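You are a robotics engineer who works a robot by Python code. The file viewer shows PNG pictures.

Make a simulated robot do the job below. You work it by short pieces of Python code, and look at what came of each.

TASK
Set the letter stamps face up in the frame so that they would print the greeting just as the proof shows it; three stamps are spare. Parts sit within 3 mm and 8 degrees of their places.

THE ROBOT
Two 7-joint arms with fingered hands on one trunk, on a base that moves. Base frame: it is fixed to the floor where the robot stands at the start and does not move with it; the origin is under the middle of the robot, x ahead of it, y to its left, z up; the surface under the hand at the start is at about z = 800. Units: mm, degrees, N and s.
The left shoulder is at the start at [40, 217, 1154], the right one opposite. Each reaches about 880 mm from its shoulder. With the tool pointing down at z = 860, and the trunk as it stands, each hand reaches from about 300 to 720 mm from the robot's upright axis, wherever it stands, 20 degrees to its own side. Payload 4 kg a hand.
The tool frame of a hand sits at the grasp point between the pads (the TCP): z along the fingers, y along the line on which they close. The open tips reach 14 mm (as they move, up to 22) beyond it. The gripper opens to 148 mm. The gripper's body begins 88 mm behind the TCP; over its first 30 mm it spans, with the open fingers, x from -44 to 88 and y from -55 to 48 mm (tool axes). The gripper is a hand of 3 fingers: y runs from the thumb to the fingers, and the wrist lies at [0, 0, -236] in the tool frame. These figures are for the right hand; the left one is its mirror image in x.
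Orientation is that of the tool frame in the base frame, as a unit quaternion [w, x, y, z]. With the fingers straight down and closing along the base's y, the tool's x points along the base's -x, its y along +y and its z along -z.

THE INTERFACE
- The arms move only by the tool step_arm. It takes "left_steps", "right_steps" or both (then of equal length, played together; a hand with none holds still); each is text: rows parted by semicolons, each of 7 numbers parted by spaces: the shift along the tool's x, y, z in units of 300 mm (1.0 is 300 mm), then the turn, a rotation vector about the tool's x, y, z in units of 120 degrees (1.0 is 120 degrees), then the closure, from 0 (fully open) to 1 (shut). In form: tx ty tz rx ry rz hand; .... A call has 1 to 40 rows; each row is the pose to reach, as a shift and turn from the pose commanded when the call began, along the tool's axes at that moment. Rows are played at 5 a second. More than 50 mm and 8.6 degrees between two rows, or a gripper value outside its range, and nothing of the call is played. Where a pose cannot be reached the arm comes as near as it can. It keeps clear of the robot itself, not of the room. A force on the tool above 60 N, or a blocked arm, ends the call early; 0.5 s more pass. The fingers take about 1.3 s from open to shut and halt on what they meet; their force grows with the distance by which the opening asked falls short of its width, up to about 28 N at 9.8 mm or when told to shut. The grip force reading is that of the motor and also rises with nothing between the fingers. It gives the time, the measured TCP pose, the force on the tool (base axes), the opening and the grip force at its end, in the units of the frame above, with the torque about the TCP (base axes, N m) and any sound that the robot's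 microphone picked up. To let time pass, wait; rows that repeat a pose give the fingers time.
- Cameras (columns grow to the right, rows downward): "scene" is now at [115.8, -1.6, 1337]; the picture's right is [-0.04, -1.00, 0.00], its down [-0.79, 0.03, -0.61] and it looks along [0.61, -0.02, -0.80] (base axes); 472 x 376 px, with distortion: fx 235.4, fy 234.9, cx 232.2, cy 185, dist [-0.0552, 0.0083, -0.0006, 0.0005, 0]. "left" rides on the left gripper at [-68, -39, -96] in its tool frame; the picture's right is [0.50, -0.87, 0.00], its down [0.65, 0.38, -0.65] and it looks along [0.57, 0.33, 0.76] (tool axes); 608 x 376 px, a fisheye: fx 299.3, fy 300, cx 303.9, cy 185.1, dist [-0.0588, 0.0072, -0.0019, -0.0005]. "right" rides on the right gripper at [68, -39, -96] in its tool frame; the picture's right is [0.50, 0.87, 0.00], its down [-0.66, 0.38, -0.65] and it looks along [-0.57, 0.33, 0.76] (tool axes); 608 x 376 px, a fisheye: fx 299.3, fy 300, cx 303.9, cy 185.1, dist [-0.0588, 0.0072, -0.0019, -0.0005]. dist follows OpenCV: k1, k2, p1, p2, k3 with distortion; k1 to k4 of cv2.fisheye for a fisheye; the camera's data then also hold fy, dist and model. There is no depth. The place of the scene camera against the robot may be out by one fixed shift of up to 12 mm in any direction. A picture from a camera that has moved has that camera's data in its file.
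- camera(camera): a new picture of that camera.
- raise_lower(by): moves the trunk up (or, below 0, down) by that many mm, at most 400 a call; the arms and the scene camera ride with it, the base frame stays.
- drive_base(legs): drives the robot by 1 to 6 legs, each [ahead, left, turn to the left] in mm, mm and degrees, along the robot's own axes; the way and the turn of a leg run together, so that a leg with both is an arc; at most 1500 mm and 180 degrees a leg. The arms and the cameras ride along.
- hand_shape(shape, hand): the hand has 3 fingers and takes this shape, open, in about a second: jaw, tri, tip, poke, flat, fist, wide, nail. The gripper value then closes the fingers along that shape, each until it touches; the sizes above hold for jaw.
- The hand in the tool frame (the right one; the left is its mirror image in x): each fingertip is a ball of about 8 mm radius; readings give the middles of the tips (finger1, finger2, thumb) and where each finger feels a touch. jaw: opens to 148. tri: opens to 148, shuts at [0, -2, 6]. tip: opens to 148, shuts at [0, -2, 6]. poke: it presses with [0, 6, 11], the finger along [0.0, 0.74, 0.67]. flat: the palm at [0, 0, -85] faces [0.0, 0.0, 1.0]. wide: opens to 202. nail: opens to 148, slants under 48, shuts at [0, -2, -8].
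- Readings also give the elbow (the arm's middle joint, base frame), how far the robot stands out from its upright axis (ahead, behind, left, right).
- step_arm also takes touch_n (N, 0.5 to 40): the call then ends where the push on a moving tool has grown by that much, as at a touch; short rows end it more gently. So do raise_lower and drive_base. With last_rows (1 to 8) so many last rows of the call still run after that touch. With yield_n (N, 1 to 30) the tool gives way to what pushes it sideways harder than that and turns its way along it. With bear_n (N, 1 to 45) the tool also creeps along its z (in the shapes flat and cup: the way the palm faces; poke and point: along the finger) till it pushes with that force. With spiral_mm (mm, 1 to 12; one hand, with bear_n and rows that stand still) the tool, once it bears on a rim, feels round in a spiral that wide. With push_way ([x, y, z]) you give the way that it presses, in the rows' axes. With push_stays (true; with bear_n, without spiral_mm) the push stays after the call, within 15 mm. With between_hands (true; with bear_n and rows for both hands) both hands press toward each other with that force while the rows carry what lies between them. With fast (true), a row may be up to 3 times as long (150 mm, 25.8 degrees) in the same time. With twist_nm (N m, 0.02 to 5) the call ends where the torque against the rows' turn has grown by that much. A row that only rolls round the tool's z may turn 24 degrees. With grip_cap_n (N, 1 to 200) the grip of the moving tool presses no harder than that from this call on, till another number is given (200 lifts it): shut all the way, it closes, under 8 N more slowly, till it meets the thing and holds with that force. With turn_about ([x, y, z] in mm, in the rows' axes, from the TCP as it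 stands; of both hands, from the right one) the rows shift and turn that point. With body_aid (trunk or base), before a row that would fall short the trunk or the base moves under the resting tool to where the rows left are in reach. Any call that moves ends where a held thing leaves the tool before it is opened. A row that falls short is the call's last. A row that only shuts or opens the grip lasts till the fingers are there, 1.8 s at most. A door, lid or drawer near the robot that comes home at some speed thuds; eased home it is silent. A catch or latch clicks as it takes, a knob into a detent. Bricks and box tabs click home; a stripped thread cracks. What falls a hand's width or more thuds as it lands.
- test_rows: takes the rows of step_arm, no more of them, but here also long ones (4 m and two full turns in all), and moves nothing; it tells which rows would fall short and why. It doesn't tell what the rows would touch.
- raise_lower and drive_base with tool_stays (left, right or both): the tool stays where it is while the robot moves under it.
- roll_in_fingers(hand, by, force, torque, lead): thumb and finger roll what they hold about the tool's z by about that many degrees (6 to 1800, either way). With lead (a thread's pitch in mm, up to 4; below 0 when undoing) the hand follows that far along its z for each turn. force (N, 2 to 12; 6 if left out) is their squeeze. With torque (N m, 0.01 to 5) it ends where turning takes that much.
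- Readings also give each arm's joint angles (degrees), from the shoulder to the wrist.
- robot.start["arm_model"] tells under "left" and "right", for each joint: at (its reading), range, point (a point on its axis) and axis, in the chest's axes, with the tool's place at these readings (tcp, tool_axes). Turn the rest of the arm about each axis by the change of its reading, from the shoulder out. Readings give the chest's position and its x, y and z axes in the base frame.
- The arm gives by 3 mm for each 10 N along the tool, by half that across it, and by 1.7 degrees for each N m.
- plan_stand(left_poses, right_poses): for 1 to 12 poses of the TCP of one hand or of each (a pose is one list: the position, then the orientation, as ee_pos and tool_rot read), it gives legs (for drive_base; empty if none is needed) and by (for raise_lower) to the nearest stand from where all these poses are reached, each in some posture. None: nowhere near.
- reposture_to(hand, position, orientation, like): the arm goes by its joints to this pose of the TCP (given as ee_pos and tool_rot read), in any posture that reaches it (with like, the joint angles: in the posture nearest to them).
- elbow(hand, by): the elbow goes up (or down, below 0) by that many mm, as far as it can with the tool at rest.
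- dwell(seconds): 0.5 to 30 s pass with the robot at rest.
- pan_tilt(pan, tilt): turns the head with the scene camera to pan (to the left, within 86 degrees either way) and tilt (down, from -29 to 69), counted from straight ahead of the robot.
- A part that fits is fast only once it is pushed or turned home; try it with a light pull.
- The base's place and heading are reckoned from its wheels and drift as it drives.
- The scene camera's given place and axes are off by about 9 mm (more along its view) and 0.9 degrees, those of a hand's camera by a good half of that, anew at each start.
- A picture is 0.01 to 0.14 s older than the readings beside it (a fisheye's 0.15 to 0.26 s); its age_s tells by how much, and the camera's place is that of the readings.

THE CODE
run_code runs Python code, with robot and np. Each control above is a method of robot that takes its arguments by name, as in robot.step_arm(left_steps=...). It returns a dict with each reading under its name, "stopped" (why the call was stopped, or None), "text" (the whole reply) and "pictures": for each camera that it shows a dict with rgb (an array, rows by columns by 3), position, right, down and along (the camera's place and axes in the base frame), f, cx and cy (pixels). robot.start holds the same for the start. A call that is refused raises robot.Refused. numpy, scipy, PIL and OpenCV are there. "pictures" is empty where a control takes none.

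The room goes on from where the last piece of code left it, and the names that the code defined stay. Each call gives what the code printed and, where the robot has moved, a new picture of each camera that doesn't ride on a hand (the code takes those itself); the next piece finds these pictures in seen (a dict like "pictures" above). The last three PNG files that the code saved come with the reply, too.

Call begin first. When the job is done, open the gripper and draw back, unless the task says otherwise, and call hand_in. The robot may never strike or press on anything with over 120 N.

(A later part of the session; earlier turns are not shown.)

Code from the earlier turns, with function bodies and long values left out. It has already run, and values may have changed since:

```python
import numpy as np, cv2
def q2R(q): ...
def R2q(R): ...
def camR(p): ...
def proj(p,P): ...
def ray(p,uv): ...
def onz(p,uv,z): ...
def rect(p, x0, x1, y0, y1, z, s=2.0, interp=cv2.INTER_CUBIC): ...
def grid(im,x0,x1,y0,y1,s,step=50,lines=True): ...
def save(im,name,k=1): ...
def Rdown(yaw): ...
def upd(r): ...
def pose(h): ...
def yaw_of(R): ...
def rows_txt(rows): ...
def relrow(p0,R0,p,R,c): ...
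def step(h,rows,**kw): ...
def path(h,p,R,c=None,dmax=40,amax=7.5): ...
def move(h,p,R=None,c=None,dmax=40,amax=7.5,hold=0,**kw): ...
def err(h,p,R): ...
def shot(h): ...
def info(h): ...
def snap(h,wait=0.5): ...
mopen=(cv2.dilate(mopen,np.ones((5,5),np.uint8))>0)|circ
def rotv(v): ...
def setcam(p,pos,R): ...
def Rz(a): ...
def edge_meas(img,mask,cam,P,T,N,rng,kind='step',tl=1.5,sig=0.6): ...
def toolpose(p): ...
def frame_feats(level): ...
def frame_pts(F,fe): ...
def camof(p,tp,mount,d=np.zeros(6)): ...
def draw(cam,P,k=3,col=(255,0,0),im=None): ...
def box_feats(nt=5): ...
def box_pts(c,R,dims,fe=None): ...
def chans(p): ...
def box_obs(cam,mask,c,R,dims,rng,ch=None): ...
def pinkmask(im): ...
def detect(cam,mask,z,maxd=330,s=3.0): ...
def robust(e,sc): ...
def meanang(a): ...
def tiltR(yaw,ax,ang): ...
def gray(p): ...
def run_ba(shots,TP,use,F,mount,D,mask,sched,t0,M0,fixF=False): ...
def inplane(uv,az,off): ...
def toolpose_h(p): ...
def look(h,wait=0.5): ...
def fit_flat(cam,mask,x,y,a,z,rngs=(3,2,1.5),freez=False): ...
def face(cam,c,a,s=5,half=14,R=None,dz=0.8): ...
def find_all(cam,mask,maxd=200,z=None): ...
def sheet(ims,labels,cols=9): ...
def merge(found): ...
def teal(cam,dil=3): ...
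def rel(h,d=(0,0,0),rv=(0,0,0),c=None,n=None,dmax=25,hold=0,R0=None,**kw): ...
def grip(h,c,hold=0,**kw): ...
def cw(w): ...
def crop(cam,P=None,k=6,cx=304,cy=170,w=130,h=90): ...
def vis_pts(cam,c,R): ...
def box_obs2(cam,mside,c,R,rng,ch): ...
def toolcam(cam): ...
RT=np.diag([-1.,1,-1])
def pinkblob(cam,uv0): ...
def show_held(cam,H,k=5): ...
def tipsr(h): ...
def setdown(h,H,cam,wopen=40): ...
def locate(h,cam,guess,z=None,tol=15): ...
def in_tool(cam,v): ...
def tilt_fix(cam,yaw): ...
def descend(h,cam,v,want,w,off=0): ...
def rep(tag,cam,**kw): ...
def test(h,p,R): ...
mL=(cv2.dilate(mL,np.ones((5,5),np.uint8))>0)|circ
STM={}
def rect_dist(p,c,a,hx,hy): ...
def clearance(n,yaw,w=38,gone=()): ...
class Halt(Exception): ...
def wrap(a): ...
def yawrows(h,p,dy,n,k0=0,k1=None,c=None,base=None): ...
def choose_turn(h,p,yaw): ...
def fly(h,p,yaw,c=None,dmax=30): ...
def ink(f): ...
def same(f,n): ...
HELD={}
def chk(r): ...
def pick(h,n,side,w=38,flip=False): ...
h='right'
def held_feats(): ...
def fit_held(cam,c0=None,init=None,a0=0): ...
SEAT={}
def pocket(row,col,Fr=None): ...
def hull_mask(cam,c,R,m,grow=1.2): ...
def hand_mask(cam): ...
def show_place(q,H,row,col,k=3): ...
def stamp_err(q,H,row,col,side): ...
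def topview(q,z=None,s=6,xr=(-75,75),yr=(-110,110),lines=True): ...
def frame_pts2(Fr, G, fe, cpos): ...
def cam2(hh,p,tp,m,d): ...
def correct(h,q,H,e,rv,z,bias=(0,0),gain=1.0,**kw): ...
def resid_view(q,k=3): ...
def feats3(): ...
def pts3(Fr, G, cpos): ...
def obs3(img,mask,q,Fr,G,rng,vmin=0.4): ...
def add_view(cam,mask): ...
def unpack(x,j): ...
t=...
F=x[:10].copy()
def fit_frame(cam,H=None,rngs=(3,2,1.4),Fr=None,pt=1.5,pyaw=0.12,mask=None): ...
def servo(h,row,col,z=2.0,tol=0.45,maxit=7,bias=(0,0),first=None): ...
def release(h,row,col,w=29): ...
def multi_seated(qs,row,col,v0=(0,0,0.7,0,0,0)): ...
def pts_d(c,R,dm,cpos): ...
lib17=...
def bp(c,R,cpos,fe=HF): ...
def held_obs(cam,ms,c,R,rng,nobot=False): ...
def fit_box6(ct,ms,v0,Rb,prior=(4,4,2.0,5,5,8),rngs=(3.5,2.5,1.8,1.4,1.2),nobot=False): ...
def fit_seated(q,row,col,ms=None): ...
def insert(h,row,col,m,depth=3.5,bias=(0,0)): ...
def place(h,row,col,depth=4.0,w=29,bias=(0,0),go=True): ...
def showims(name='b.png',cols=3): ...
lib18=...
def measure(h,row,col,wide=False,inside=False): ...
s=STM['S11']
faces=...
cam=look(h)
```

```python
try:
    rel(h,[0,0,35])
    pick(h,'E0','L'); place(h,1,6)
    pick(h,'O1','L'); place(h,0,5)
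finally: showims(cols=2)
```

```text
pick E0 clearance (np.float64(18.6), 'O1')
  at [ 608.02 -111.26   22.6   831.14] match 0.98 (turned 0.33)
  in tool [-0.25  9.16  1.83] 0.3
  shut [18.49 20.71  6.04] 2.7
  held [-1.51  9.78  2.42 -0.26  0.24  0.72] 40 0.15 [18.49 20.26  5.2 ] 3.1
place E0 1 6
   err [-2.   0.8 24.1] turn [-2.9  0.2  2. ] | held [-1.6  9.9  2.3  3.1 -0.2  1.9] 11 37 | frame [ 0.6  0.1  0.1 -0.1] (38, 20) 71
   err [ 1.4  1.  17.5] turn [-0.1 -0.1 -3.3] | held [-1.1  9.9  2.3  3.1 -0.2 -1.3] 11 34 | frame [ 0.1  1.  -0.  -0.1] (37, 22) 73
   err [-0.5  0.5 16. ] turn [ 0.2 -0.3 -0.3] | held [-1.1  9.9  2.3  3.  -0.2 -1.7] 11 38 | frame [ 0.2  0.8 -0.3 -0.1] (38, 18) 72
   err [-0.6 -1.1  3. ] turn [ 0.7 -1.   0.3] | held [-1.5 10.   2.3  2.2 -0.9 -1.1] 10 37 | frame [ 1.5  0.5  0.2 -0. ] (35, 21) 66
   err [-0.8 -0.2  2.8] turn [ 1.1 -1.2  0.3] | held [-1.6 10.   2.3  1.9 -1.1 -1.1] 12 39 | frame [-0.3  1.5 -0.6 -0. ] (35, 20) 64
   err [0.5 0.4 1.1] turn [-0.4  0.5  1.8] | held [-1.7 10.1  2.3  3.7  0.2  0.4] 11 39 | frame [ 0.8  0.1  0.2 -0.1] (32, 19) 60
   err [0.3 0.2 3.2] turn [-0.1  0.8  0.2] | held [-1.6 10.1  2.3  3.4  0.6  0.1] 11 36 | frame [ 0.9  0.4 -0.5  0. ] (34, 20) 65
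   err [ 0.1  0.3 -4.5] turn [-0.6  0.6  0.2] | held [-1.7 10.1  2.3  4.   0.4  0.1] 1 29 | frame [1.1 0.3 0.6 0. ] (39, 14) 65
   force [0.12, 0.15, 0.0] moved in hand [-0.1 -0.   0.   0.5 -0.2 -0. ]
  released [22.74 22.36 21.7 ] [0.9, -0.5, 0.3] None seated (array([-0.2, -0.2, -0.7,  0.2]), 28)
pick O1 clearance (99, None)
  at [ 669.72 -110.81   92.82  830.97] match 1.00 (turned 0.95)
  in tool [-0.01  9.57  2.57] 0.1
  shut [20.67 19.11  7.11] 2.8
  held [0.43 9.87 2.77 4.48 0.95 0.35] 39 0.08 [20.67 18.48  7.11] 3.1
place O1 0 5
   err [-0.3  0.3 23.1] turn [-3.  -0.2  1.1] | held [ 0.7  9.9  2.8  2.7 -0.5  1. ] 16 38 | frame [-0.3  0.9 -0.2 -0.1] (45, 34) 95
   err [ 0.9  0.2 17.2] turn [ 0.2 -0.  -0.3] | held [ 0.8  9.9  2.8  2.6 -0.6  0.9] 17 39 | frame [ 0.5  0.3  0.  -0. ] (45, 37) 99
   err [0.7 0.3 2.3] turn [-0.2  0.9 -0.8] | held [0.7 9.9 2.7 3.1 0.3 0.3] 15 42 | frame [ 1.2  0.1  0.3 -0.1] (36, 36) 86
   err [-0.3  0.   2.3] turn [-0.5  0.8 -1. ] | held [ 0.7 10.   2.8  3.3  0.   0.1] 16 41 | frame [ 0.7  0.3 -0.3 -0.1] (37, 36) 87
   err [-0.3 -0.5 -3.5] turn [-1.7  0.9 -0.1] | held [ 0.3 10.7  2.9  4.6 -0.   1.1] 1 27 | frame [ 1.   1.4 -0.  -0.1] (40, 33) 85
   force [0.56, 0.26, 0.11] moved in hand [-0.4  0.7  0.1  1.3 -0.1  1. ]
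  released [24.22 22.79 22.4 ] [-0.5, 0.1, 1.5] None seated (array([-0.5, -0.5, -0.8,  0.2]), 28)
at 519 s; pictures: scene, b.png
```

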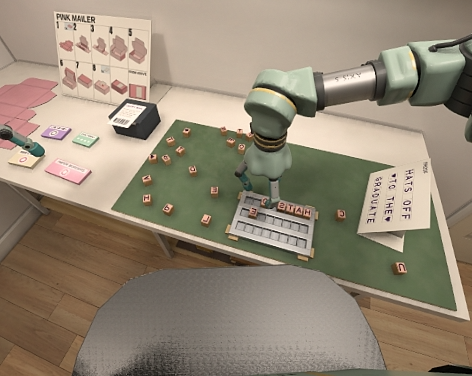

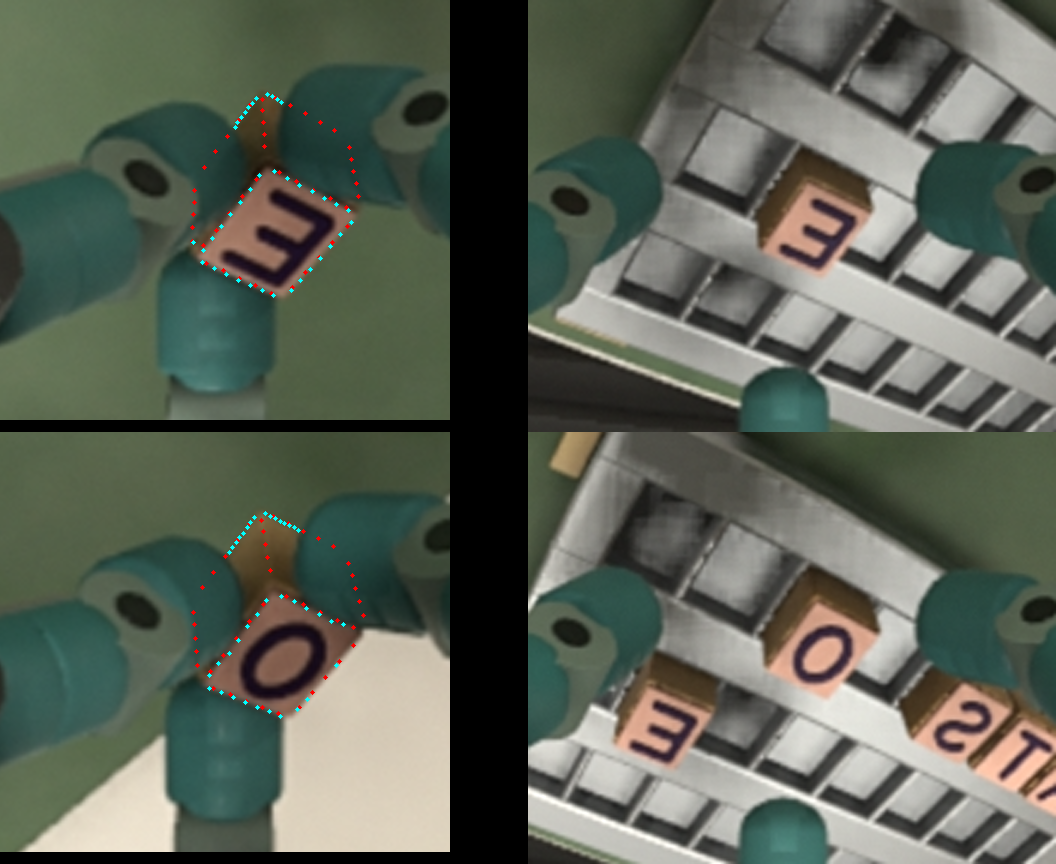

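```python
cv=[]
fly(h,[400,-120,960],240,c=0); cv.append(look(h))
fly(h,[330,-250,1040],280); cv.append(look(h))
fly(h,[290,-400,1040],20); cv.append(look(h))
for k,c in enumerate(cv):
    im=cv2.resize(c['rgb'],None,fx=2.5,fy=2.5,interpolation=cv2.INTER_CUBIC); save(im,'v%d.png'%k)
for c in cv: print(c['position'],[(np.round([d['x'],d['y'],d['a']],1)) for d in find_all(c,mopen,260)])
```

```text
[ 396.4   -35.23 1065.9 ] [array([445.6, -79.5, 171.9]), array([ 450.9, -209. ,  176. ])]
[ 276.51 -188.85 1147.73] [array([ 329.7, -327.7,    5. ]), array([ 451.8, -210. ,  176.5])]
[ 236.95 -464.28 1147.99] [array([ 330.9, -325.2,    2.3]), array([ 452.9, -208. ,  175.7])]
at 534 s; pictures: scene, v0.png, v1.png, v2.png
```

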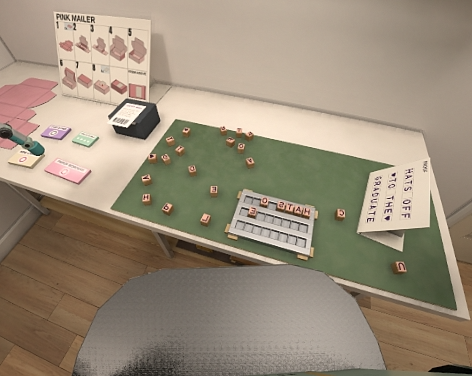

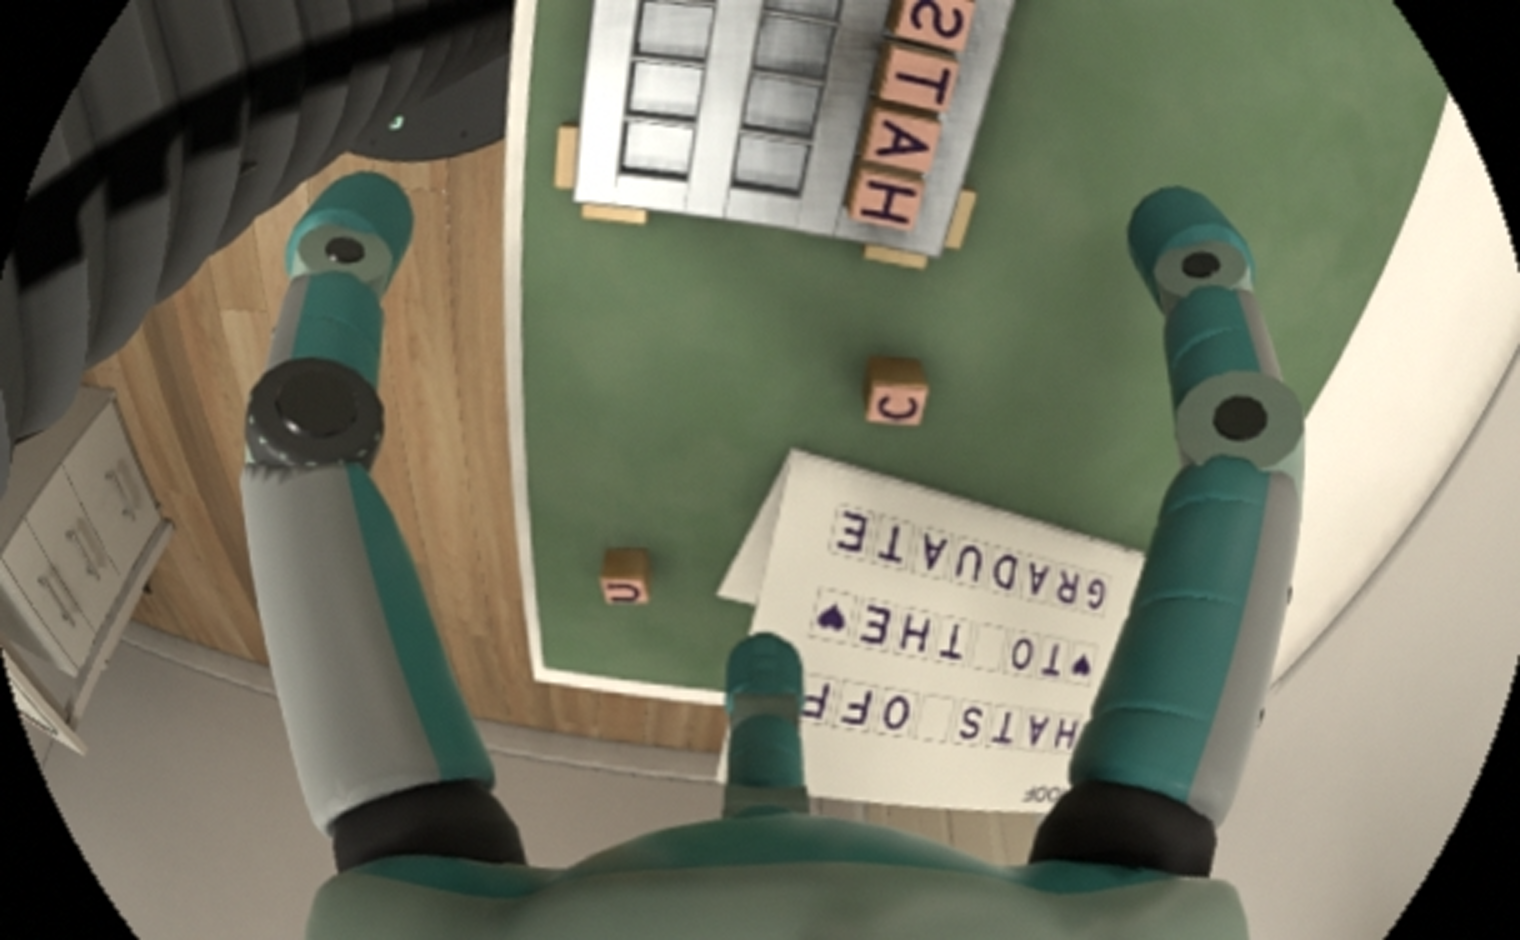

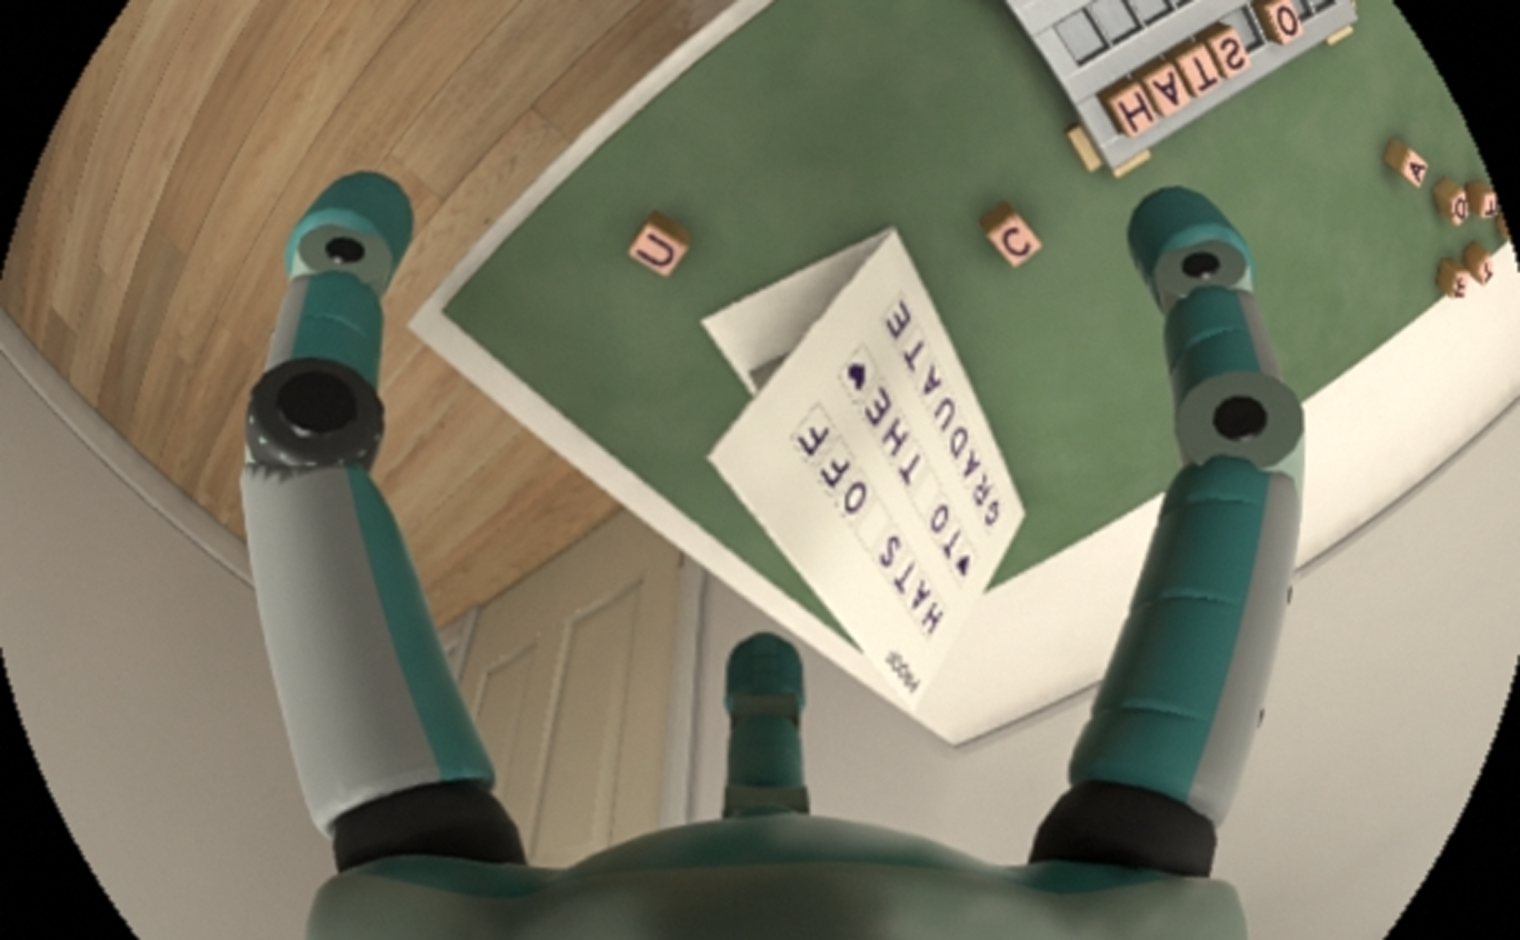

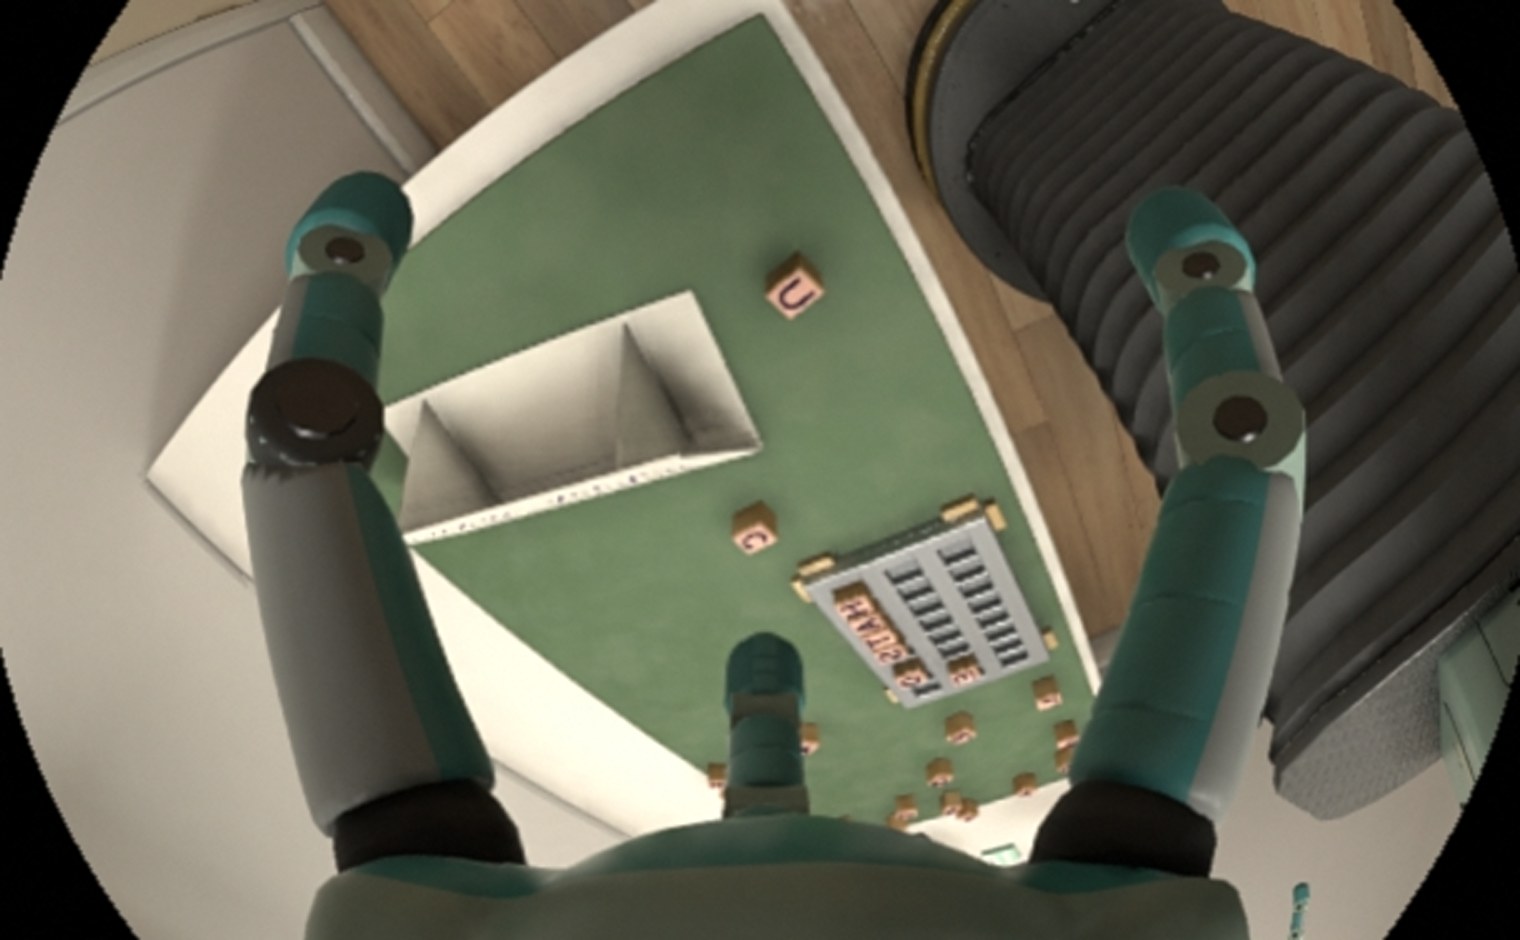

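```python
def tri(obs):
    A=np.zeros((3,3)); b=np.zeros(3); L=[]
    for c,uv in obs:
        d=ray(c,np.array(uv)/2.5-0.3)[0]; M=np.eye(3)-np.outer(d,d); A+=M; b+=M@c['position']; L.append((M,c['position']))
    X=np.linalg.solve(A,b); return X,[round(float(np.linalg.norm(M@(X-p))),1) for M,p in L]
cb=tri([(cv[0],(792,450)),(cv[1],(893,228)),(cv[2],(762,448))]); ctop=tri([(cv[0],(718,782)),(cv[1],(708,458)),(cv[2],(679,455))]); cbase=tri([(cv[0],(718,594)),(cv[1],(701,322)),(cv[2],(692,291))])
cfar=tri([(cv[1],(918,707)),(cv[2],(403,540))])
print(cb,ctop,cbase,cfar,sep='\n')
U=find_all(cv[1],mopen,260)[0]; save(U['face'],'a.png',2); print(U['a'])
def hand_balls(hh,w):
    r=8+w/2; out=[]
    for az in (30,150,-90):
        e=np.array([np.cos(np.radians(az)),np.sin(np.radians(az)),0]); J=[(r,6,9),(r+13,-11,11),(44+0.42*r,-42,13),(40,-88,15)]
        for a,b in zip(J[:-1],J[1:]):
            for s_ in np.linspace(0,1,6): q_=np.array(a)*(1-s_)+np.array(b)*s_; out.append(np.r_[e*q_[0]+[0,0,q_[1]],q_[2]])
    for z in (-110,-130,-160,-200): out.append([0,0,z,58 if z>-150 else 45])
    sx=1 if hh=='right' else -1; out+= [[sx*76,-46,-112,28],[sx*50,-30,-125,22]]
    return np.array(out,float)
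card=np.array([cb[0]+(ctop[0]-cb[0])*a+(cfar[0]-ctop[0])*b for a in np.linspace(0,1,40) for b in np.linspace(0,1,50)])
def card_clear(tcp,yaw,w):
    Bl=hand_balls('right',w); P=tcp+Bl[:,:3]@Rdown(yaw).T; d=np.linalg.norm(P[:,None]-card[None],axis=2).min(1)-Bl[:,3]; return round(d.min(),1),Bl[d.argmin()]
for yaw in (4,184):
    for w in (38,56):
        print(yaw,w,[card_clear(np.array([330,-326.5,z])-Rdown(yaw)@[0,9.8,0],yaw,w)[0] for z in (832,856,890,920)])
```

```text
(array([ 411.77, -250.  ,  810.93]), [1.2, 0.8, 0.9])
(array([ 379.52, -341.58,  927.49]), [0.4, 0.4, 0.5])
(array([ 375.  , -352.34,  810.91]), [1.1, 1.4, 0.7])
(array([ 537.51, -385.94,  938.06]), [19.0, 19.0])
4.965260072774345
4 38 [np.float64(-6.8), np.float64(3.3), np.float64(11.2), np.float64(18.8)]
4 56 [np.float64(-6.8), np.float64(1.7), np.float64(8.2), np.float64(16.6)]
184 38 [np.float64(-0.1), np.float64(-4.5), np.float64(-8.5), np.float64(4.8)]
184 56 [np.float64(-0.1), np.float64(-5.8), np.float64(-10.6), np.float64(-3.1)]
at 534 s; pictures: a.png
```

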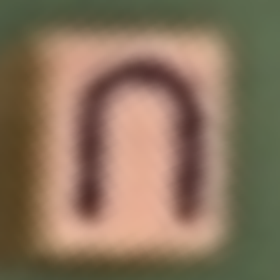

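```python
STM['U']=dict(x=330.3,y=-326.5,a=184.5,face=U['face'][::-1,::-1].copy())
yawU=274.5; WU=np.array([0,11,1.5])
for tl in (0,6):
    RU=rotv(Rz(4.5)@[0,-tl,0])@Rdown(yawU); Bl=hand_balls('right',46)
    for z in (832,856,890,920):
        tcp=np.array([330.3,-326.5,z])-Rdown(yawU)@[0,11,0]; P=tcp+Bl[:,:3]@RU.T
        print(tl,z,(np.linalg.norm(P[:,None]-card[None],axis=2).min(1)-Bl[:,3]).min().round(1),RU[:,2])
fly(h,[300,-300,1040],274.5,c=cw(50)); info(h)
t=test(h,[300,-320,865],274.5); print(t['text'][:200])
```

```text
0 832 5.5 [ 0.  0. -1.]
0 856 14.9 [ 0.  0. -1.]
0 890 29.9 [ 0.  0. -1.]
0 920 30.7 [ 0.  0. -1.]
6 832 16.2 [ 0.1   0.01 -0.99]
6 856 24.1 [ 0.1   0.01 -0.99]
6 890 32.7 [ 0.1   0.01 -0.99]
6 920 32.1 [ 0.1   0.01 -0.99]
Traceback (most recent call last):
  File "code54", line 9, in <module>
    fly(h,[300,-300,1040],274.5,c=cw(50)); info(h)
    ~~~^^^^^^^^^^^^^^^^^^^^^^^^^^^^^^^^^^
Halt: not in reach
-106: right hand would fall short: row 5, 6 (row 5: joint 4 at its end (1 is at the shoulder); short by 6.0 mm and 6.0 degrees; the last pose is in reach with the trunk moved by -50.0 mm; with body_aid the robot looks for a place from which the rows are in reach)
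right fingertips at the last pose, as now bent (base frame): [[335.0, -227.0, 1033.0], [346.0, -369.0, 1034.0], [218.0, -308.0, 1033.0]]
254: right hand would fall short: row 11, 12, 13 (row 11: joint 4 at its end (1 is at the shoulder); short by 6.0 mm and 14.0 degrees; the last pose is in reach with the trunk moved by -50.0 mm; with body_aid the robot looks for a place from which the rows are in reach)
right fingertips at the last pose, as now bent (base frame): [[335.0, -227.0, 1033.0], [346.0, -369.0, 1034.0], [218.0, -308.0, 1033.0
at 534 s; pictures: scene
```

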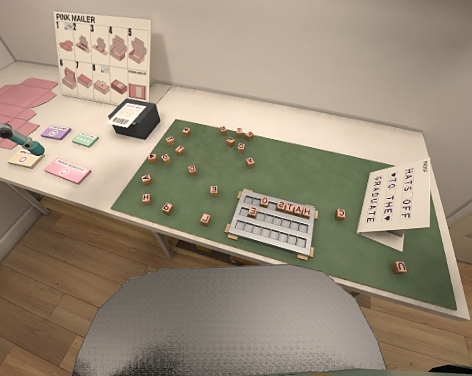

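```python
fly(h,[400,-300,1050],20,c=cw(50))
r=upd(robot.drive_base(legs=[[0,0,-35.7]])); print(r['robot x, y, heading'],r['stopped']); info('left'); info('right')
lib19=r'''
def refind(h,cams,mask=None):
    """move the world model (frame, stamps) to where the pictures show the frame"""
    global F
    Ts=[]
    for cam in cams:
        q=fit_frame(cam,None,rngs=(14,9,5,3,2,1.4),pt=8,pyaw=1.0,mask=mask); f=q['fit']; d=f['d']; print('  ',d,f['n'],f['tot'])
        # true = model moved by the inverse of the camera's correction
        c=cam['tp']+Rz(-d[5])@(np.r_[F[:2],cam['tp'][2]]-q['tp']); Ts.append([c[0],c[1],F[3]-d[5]])
    Ts=np.array(Ts); print('frame now',Ts); m=Ts.mean(0); da=m[2]-F[3]; R=Rz(da)[:2,:2]
    for s in STM.values():
        if not s.get('placed'): s['x'],s['y']=m[:2]+R@(np.array([s['x'],s['y']])-F[:2]); s['a']+=da
    F=F.copy(); F[:2]=m[:2]; F[3]=m[2]
'''
open('lib19.py','w').write(lib19); exec(lib19)
h='left'; cs=[]
fly(h,[440,40,950],0,c=0); cs.append(look(h)); info(h)
fly(h,[420,-10,920],60); cs.append(look(h)); info(h)
F_old=F.copy(); refind(h,cs,mL)
q=fit_frame(cs[0],None,mask=mL); save(topview(q,s=7),'a.png')
```

```text
[2.3, 0.7, -24.9] None
left t 538.2 pos [ 513.9  204.3 1062. ] yaw 4.9 tilt [ 0.12 -0.11] w 147.7 gf 0.0 F [0.2, -0.1, -0.4] J [121.2, 73.6, -102.6, 114.9, -120.3, 127.4, -63.7]
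right t 538.2 pos [ 150.  -477.1 1048.5] yaw -15.4 tilt [0. 0.] w 49.8 gf 0.1 F [-0.8, 0.7, -1.0] J [107.7, 76.8, -85.1, 126.9, -122.0, 132.6, 84.5]
left t 541.4 pos [438.5  40.2 948.8] yaw 0.1 tilt [-0.11  0.23] w 147.7 gf 0.1 F [0.9, 0.7, 0.5] J [96.9, 51.6, -95.4, 129.3, -120.3, 105.9, -21.5]
left t 544.0 pos [421.4 -10.6 918.9] yaw 59.9 tilt [0.1  0.06] w 147.7 gf 0.1 F [0.2, 0.1, -0.1] J [85.5, 42.4, -86.9, 127.6, -129.7, 112.5, 42.8]
   [-0.02 -0.65 -0.51  0.01  0.   -0.07] (106, 55) 165
   [-0.54 -0.36  0.91  0.    0.01 -0.05] (109, 63) 189
frame now [[411.49 -38.85  -9.  ]
 [411.94 -39.12  -9.01]]
at 544 s; pictures: scene, a.png
```

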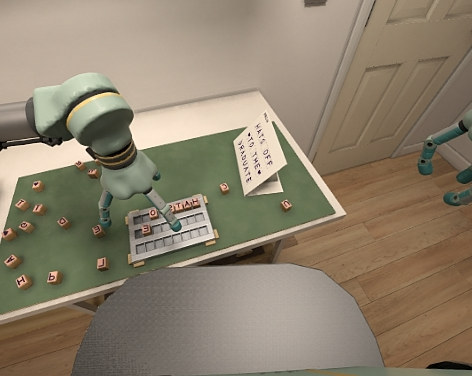

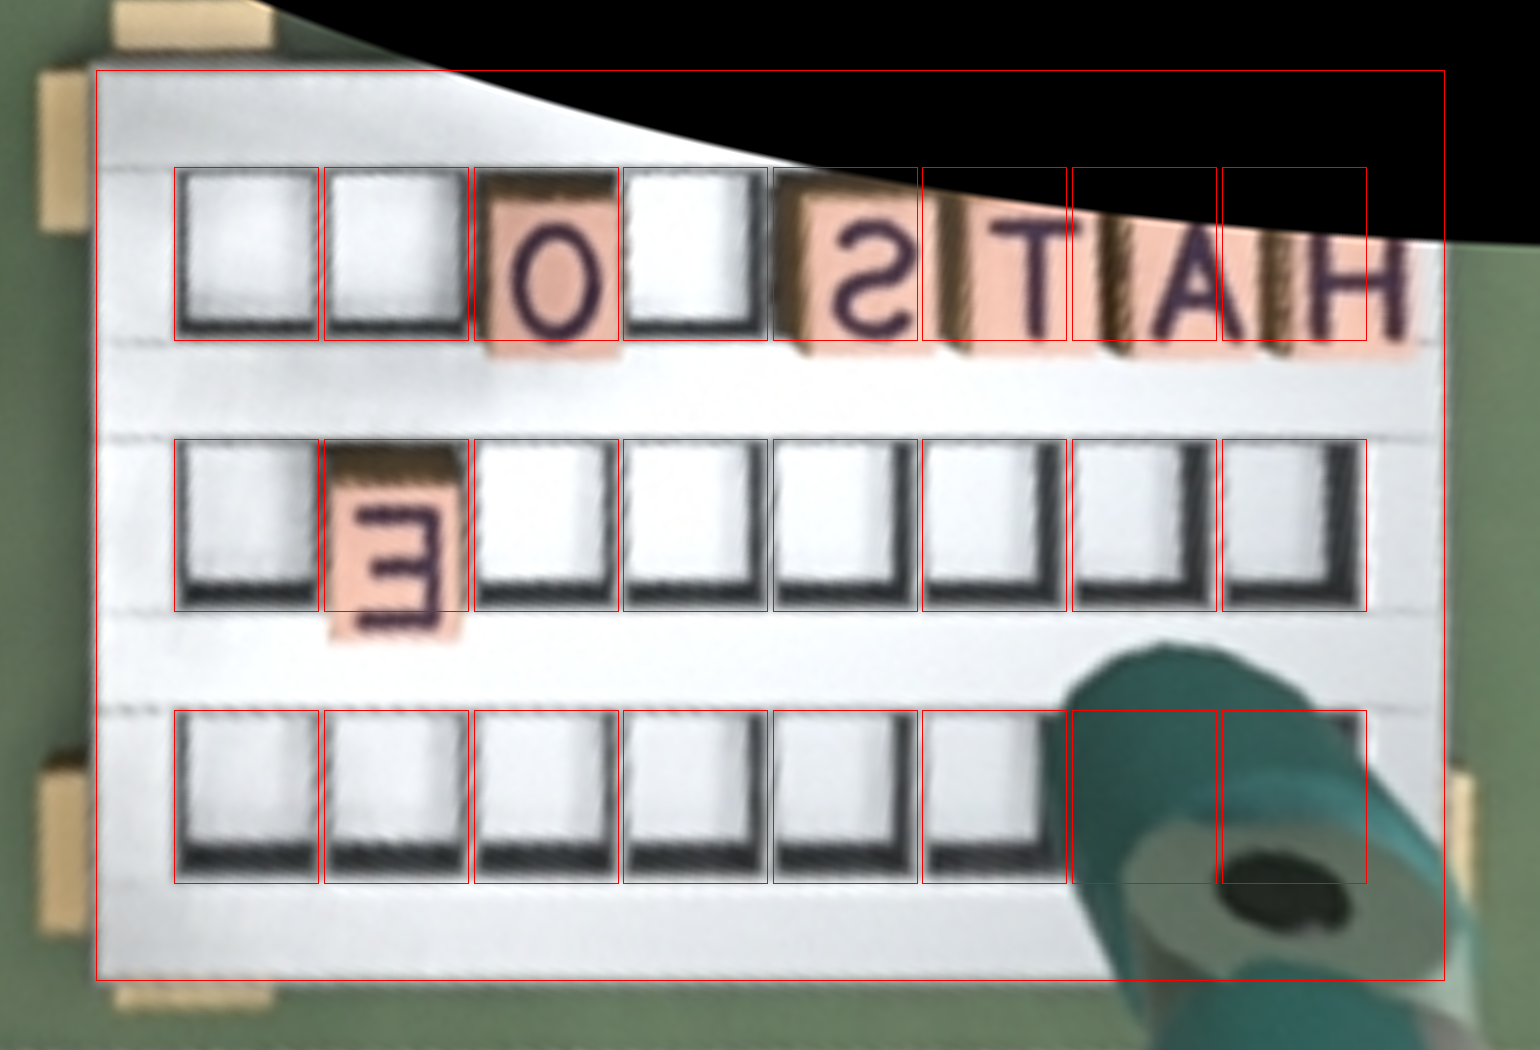

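```python
cv=[]
fly(h,[560,250,1000],-60); cv.append(look(h))
fly(h,[690,270,980],-30); cv.append(look(h)); info(h)
for k,c in enumerate(cv):
    im=cv2.resize(c['rgb'],None,fx=2.5,fy=2.5,interpolation=cv2.INTER_CUBIC); save(im,'v%d.png'%k)
```

```text
left t 550.7 pos [691.6 269.9 980.5] yaw -30.3 tilt [0.48 0.46] w 147.7 gf 0.1 F [0.0, -0.5, 0.2] J [106.5, 62.3, -108.4, 68.5, -116.6, 108.0, -125.1]
at 551 s; pictures: scene, v0.png, v1.png
```

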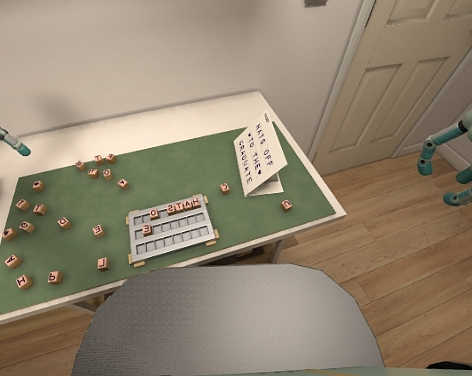

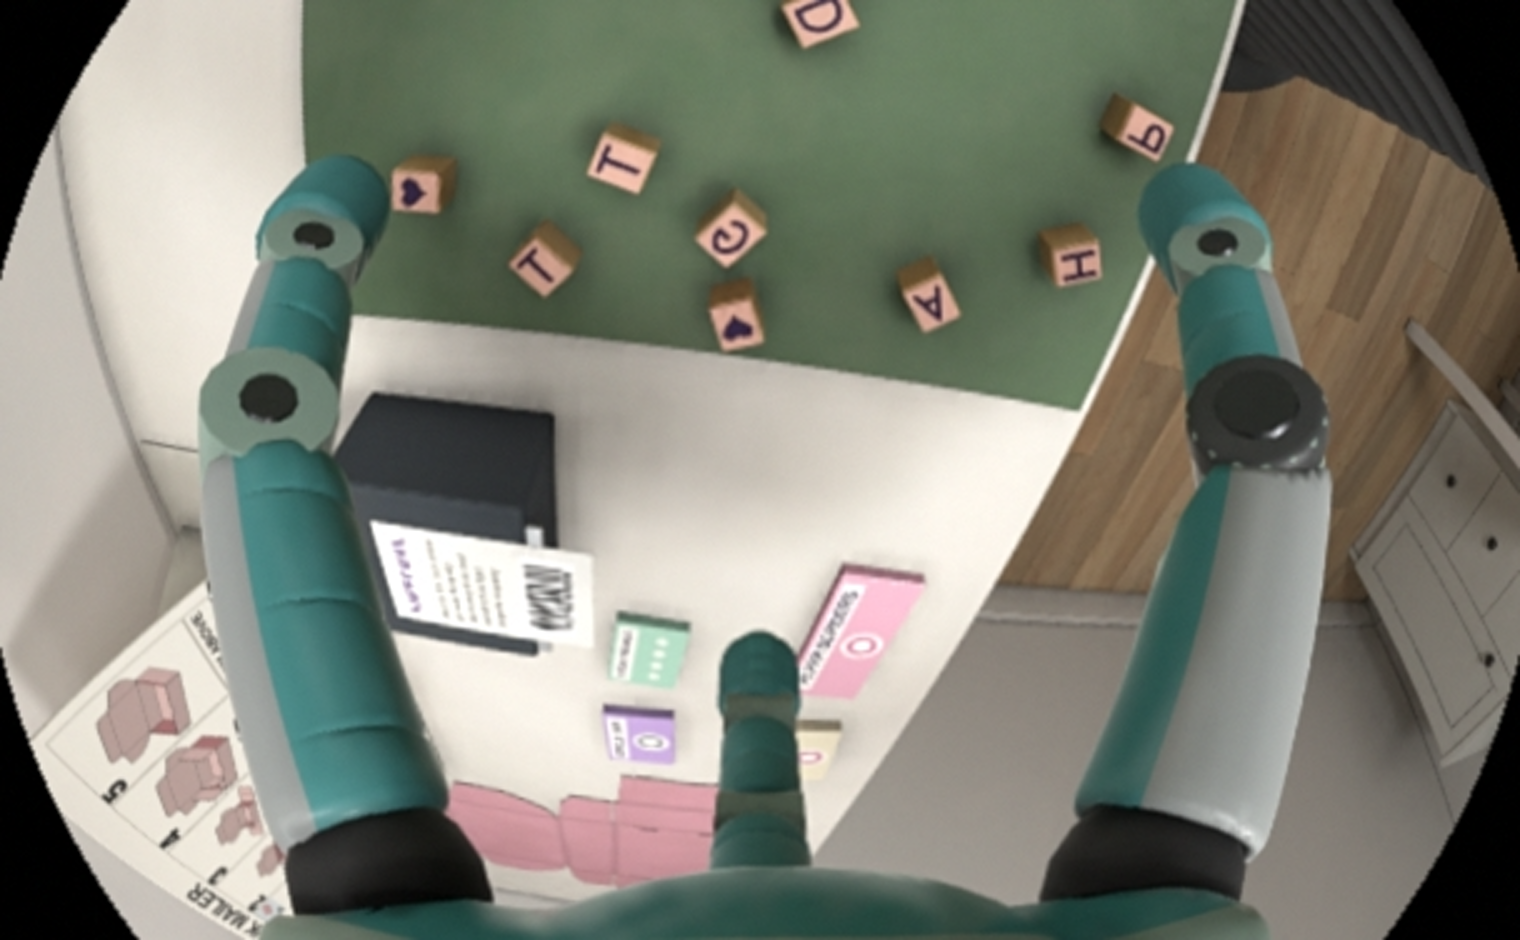

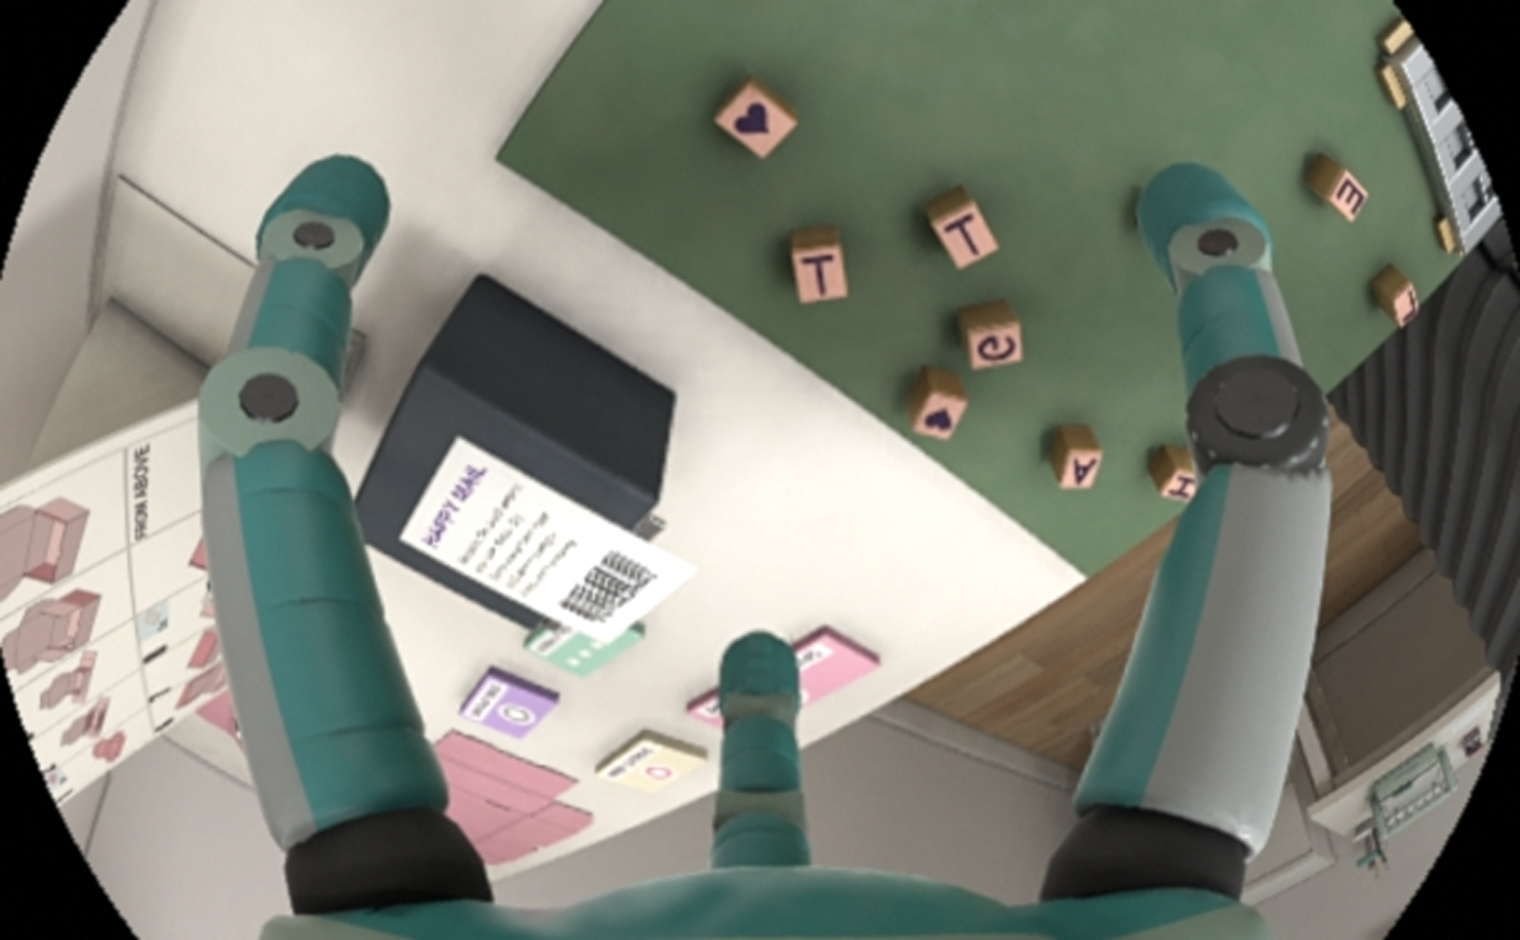

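```python
print(tri([(cv[0],(523,508)),(cv[1],(655,500))]),tri([(cv[0],(592,556)),(cv[1],(697,568))]),tri([(cv[0],(372,520)),(cv[1],(458,436))]),tri([(cv[0],(553,415)),(cv[1],(675,397))]))
try:
    pick(h,'V23','L'); info(h)
    place(h,1,7)
finally: showims(cols=2)
```

```text
(array([665.72, 401.29, 867.85]), [0.6, 0.6]) (array([635.26, 424.06, 874.17]), [0.3, 0.3]) (array([748.34, 407.53, 872.24]), [0.2, 0.2]) (array([665.08, 399.24, 800.77]), [0.5, 0.5])
pick V23 clearance (np.float64(27.2), 'T22')
  at [701.01 260.92 348.93 829.61] match 0.97 (turned 0.49)
  in tool [-0.18  9.51  1.42] 0.4
  shut [20.39 19.95  5.42] 3.2
  held [ 0.25 10.52  2.14  3.35 -0.31  0.08] 41 0.08 [20.39 19.95  5.42] 2.7
left t 567.4 pos [702.9 269.5 889.4] yaw 169.0 tilt [ 0.33 -0.15] w 10.5 gf 2.7 F [-0.6, -0.2, -1.2] J [81.0, 60.9, -83.0, 63.8, -126.8, 105.0, 73.3]
place V23 1 7
   err [ 0.4  1.7 23.1] turn [-2.8  0.5  0.8] | held [ 0.4 10.4  2.1  2.7 -0.2  0.4] 11 36 | frame [-0.3 -0.2 -0.7  0. ] (30, 36) 72
   err [ 0.3 -0.4 17.1] turn [-0.3  0.1 -0.4] | held [ 0.4 10.4  2.   2.9 -0.2  0.3] 12 40 | frame [ 0.   0.3  0.2 -0. ] (26, 35) 70
   err [ 0.1 -0.1  1.6] turn [ 0.5  1.1 -1.4] | held [ 0.2 10.1  2.   2.2  0.9 -0.7] 12 34 | frame [-0.1  0.9  0.2 -0.1] (24, 29) 65
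STOPPED: stopped in row 7 (left hand): the force on the tool changed by as much as was asked; the commanded pose now lies on the row's line, as far along as the tool got
   err [ 0.3 -0.4 -1.8] turn [-0.6  0.5 -0.7] | held [ 0.8 10.7  2.   3.3  0.2 -0.1] 0 23 | frame [-1.   0.3  0.  -0.1] (23, 28) 66
   force [0.66, -0.37, 0.62] moved in hand [ 0.6  0.6 -0.   1.1 -0.7  0.7]
   not in; lifting
   err [-0.4 -0.5  3. ] turn [-0.1  0.4  0.1] | held [ 0.4 10.7  2.   2.8  0.1  0.6] 10 34 | frame [-0.2  0.7  0.2 -0.1] (25, 29) 65
   err [-0.4  0.1  1.7] turn [-0.3 -0.1 -0.8] | held [ 0.5 10.8  2.   2.9 -0.4 -0.2] 10 33 | frame [ 0.   0.6  0.2 -0.1] (24, 29) 65
STOPPED: stopped in row 8 (left hand): the force on the tool changed by as much as was asked; the commanded pose now lies on the row's line, as far along as the tool got
   err [ 0.1 -0.  -2.1] turn [-1.1  0.5 -0.8] | held [ 0.6 10.9  2.   3.8  0.1 -0.3] 0 22 | frame [-0.5  0.4  0.2 -0.1] (24, 29) 65
   force [0.38, 0.09, 0.18] moved in hand [ 0.2  0.2  0.   0.9  0.5 -0. ]
  released [22.97 22.84 21.3 ] [-1.3, -0.2, 0.7] None seated (array([ 0.2, -0.2, -1.1,  0.2]), 27)
at 587 s; pictures: scene, b.png
```

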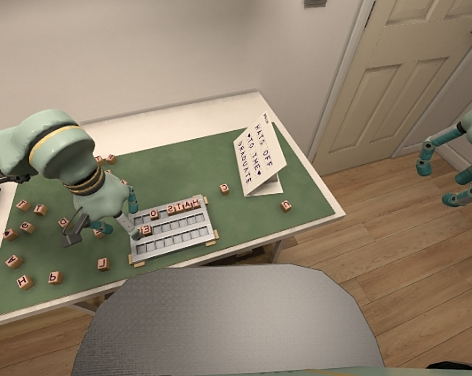

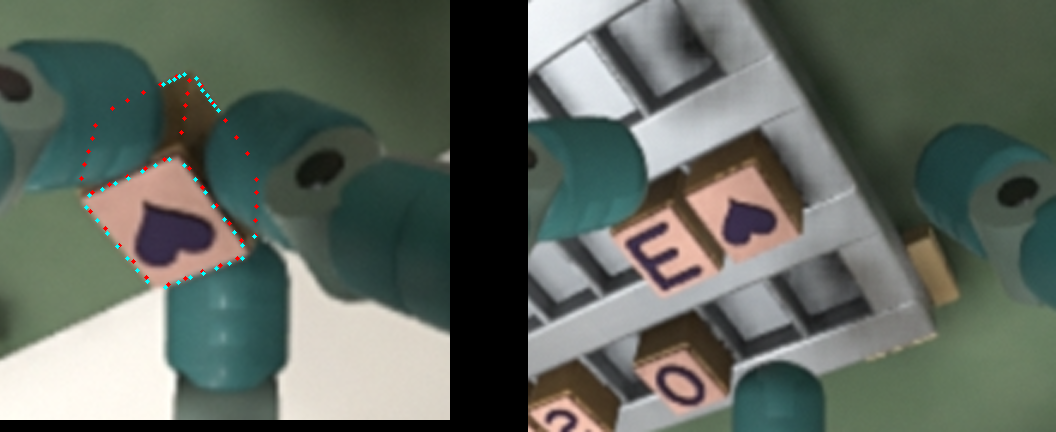

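```python
lib17=lib17.replace("if e[2]<-1.8 and np.abs(e[:2]).max()<1.9","if e[2]<-1.3 and np.abs(e[:2]).max()<(1.2 if e[2]>-2.5 else 1.9)")
exec(lib17); exec(lib18)
def check_near(q,row,col):
    out=[]
    for (r_,c_),n in SEAT.items():
        if (r_,c_)!=(row,col) and abs(r_-row)<=1 and abs(c_-col)<=1:
            s=fit_seated(q,r_,c_,ms=teal(q,5)); out.append((n,None if s is None else (s[0].tolist(),s[1])))
    print('  neighbours',out)
WANT=np.array([0,9.8,2.3])
try:
    pick(h,'H18','R'); q=place(h,1,5,depth=2.8,w=28); check_near(q,1,5)
finally: showims(cols=2)
```

```text
pick H18 clearance (np.float64(19.3), 'P7')
  at [422.83 293.54  18.13 830.41] match 0.98 (turned 0.93)
  in tool [ 0.03 10.08  1.94] -0.3
  shut [19.91 19.01  6.21] 3.4
  held [-0.1   9.78  0.95  2.54  0.24  0.08] 35 0.07 [17.94 18.92  5.6 ] 3.4
place H18 1 5
   err [ 0.9 -0.6 22.1] turn [ 2.  -0.7 -0.1] | held [-0.1  9.4  1.1  2.4  0.4 -0. ] 12 38 | frame [ 0.1 -0.5 -0.4  0.1] (63, 56) 141
   err [-0.  -0.1 17.1] turn [-0.1  0.2  0.2] | held [-0.1  9.4  1.1  2.1  0.5  0.2] 12 36 | frame [ 0.   0.6  0.4 -0. ] (60, 55) 140
   err [ 0.5 -0.4  1.9] turn [ 0.4  0.5 -0. ] | held [-0.2  9.4  1.   2.5 -0.1  0. ] 11 33 | frame [ 0.5  1.4  0.1 -0. ] (57, 51) 120
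   err [-0.6  0.5 -1.9] turn [-0.6  0.  -0.4] | held [-0.   9.1  1.   1.7  0.6 -0.4] 1 22 | frame [-0.7  0.3 -0.   0. ] (53, 46) 122
   force [-0.32, -0.88, 1.6] moved in hand [ 0.2 -0.3  0.  -0.9  0.7 -0.4]
  released [26.63 21.47 22.01] [-4.9, -0.6, 3.4] [[-31.2, 16.4, 6.0], None, None] seated (array([-0.2,  0.5, -0.2,  0.4]), 28)
  neighbours [('E0', ([0.3, 0.7, -0.4, 0.9], 23)), ('O1', None)]
at 618 s; pictures: scene, b.png
```

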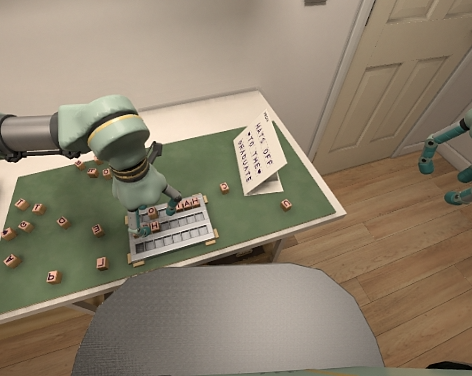

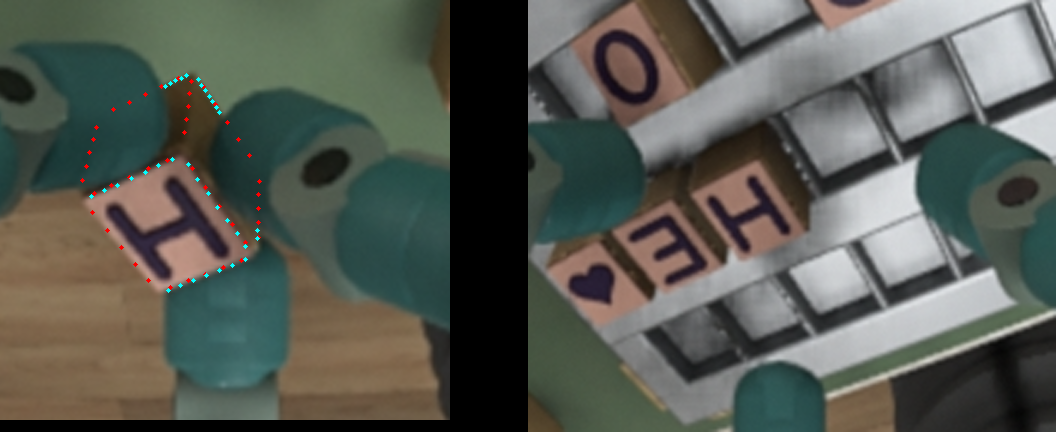

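```python
qs=[]
p_=pocket(0,5)
for yw in (0,100,171):
    fly(h,[p_[0],p_[1],885],yw,c=cw(100)); cam=look(h); sv=SEAT.pop((0,5)); q=fit_frame(cam,None,rngs=(4,2.5,1.8,1.4)); SEAT[(0,5)]=sv; qs.append(q); print(q['fit']['d'],q['fit']['n'],fit_seated(q,0,5))
save(np.hstack([show_place(q,None,0,5,k=5)[20*5:190*5,240*5:370*5] for q in qs]),'a.png')
```

```text
[ 0.58  0.38  0.02  0.01  0.03 -0.1 ] (71, 49) None
[-0.68  0.82  0.26  0.02  0.01  0.02] (65, 56) (array([-2. ,  1. ,  1.5,  5.8]), 7)
[-0.77  1.22  0.7  -0.   -0.02 -0.  ] (56, 38) (array([-2.1,  2. ,  1.2, -1. ]), 8)
at 626 s; pictures: scene, a.png
```

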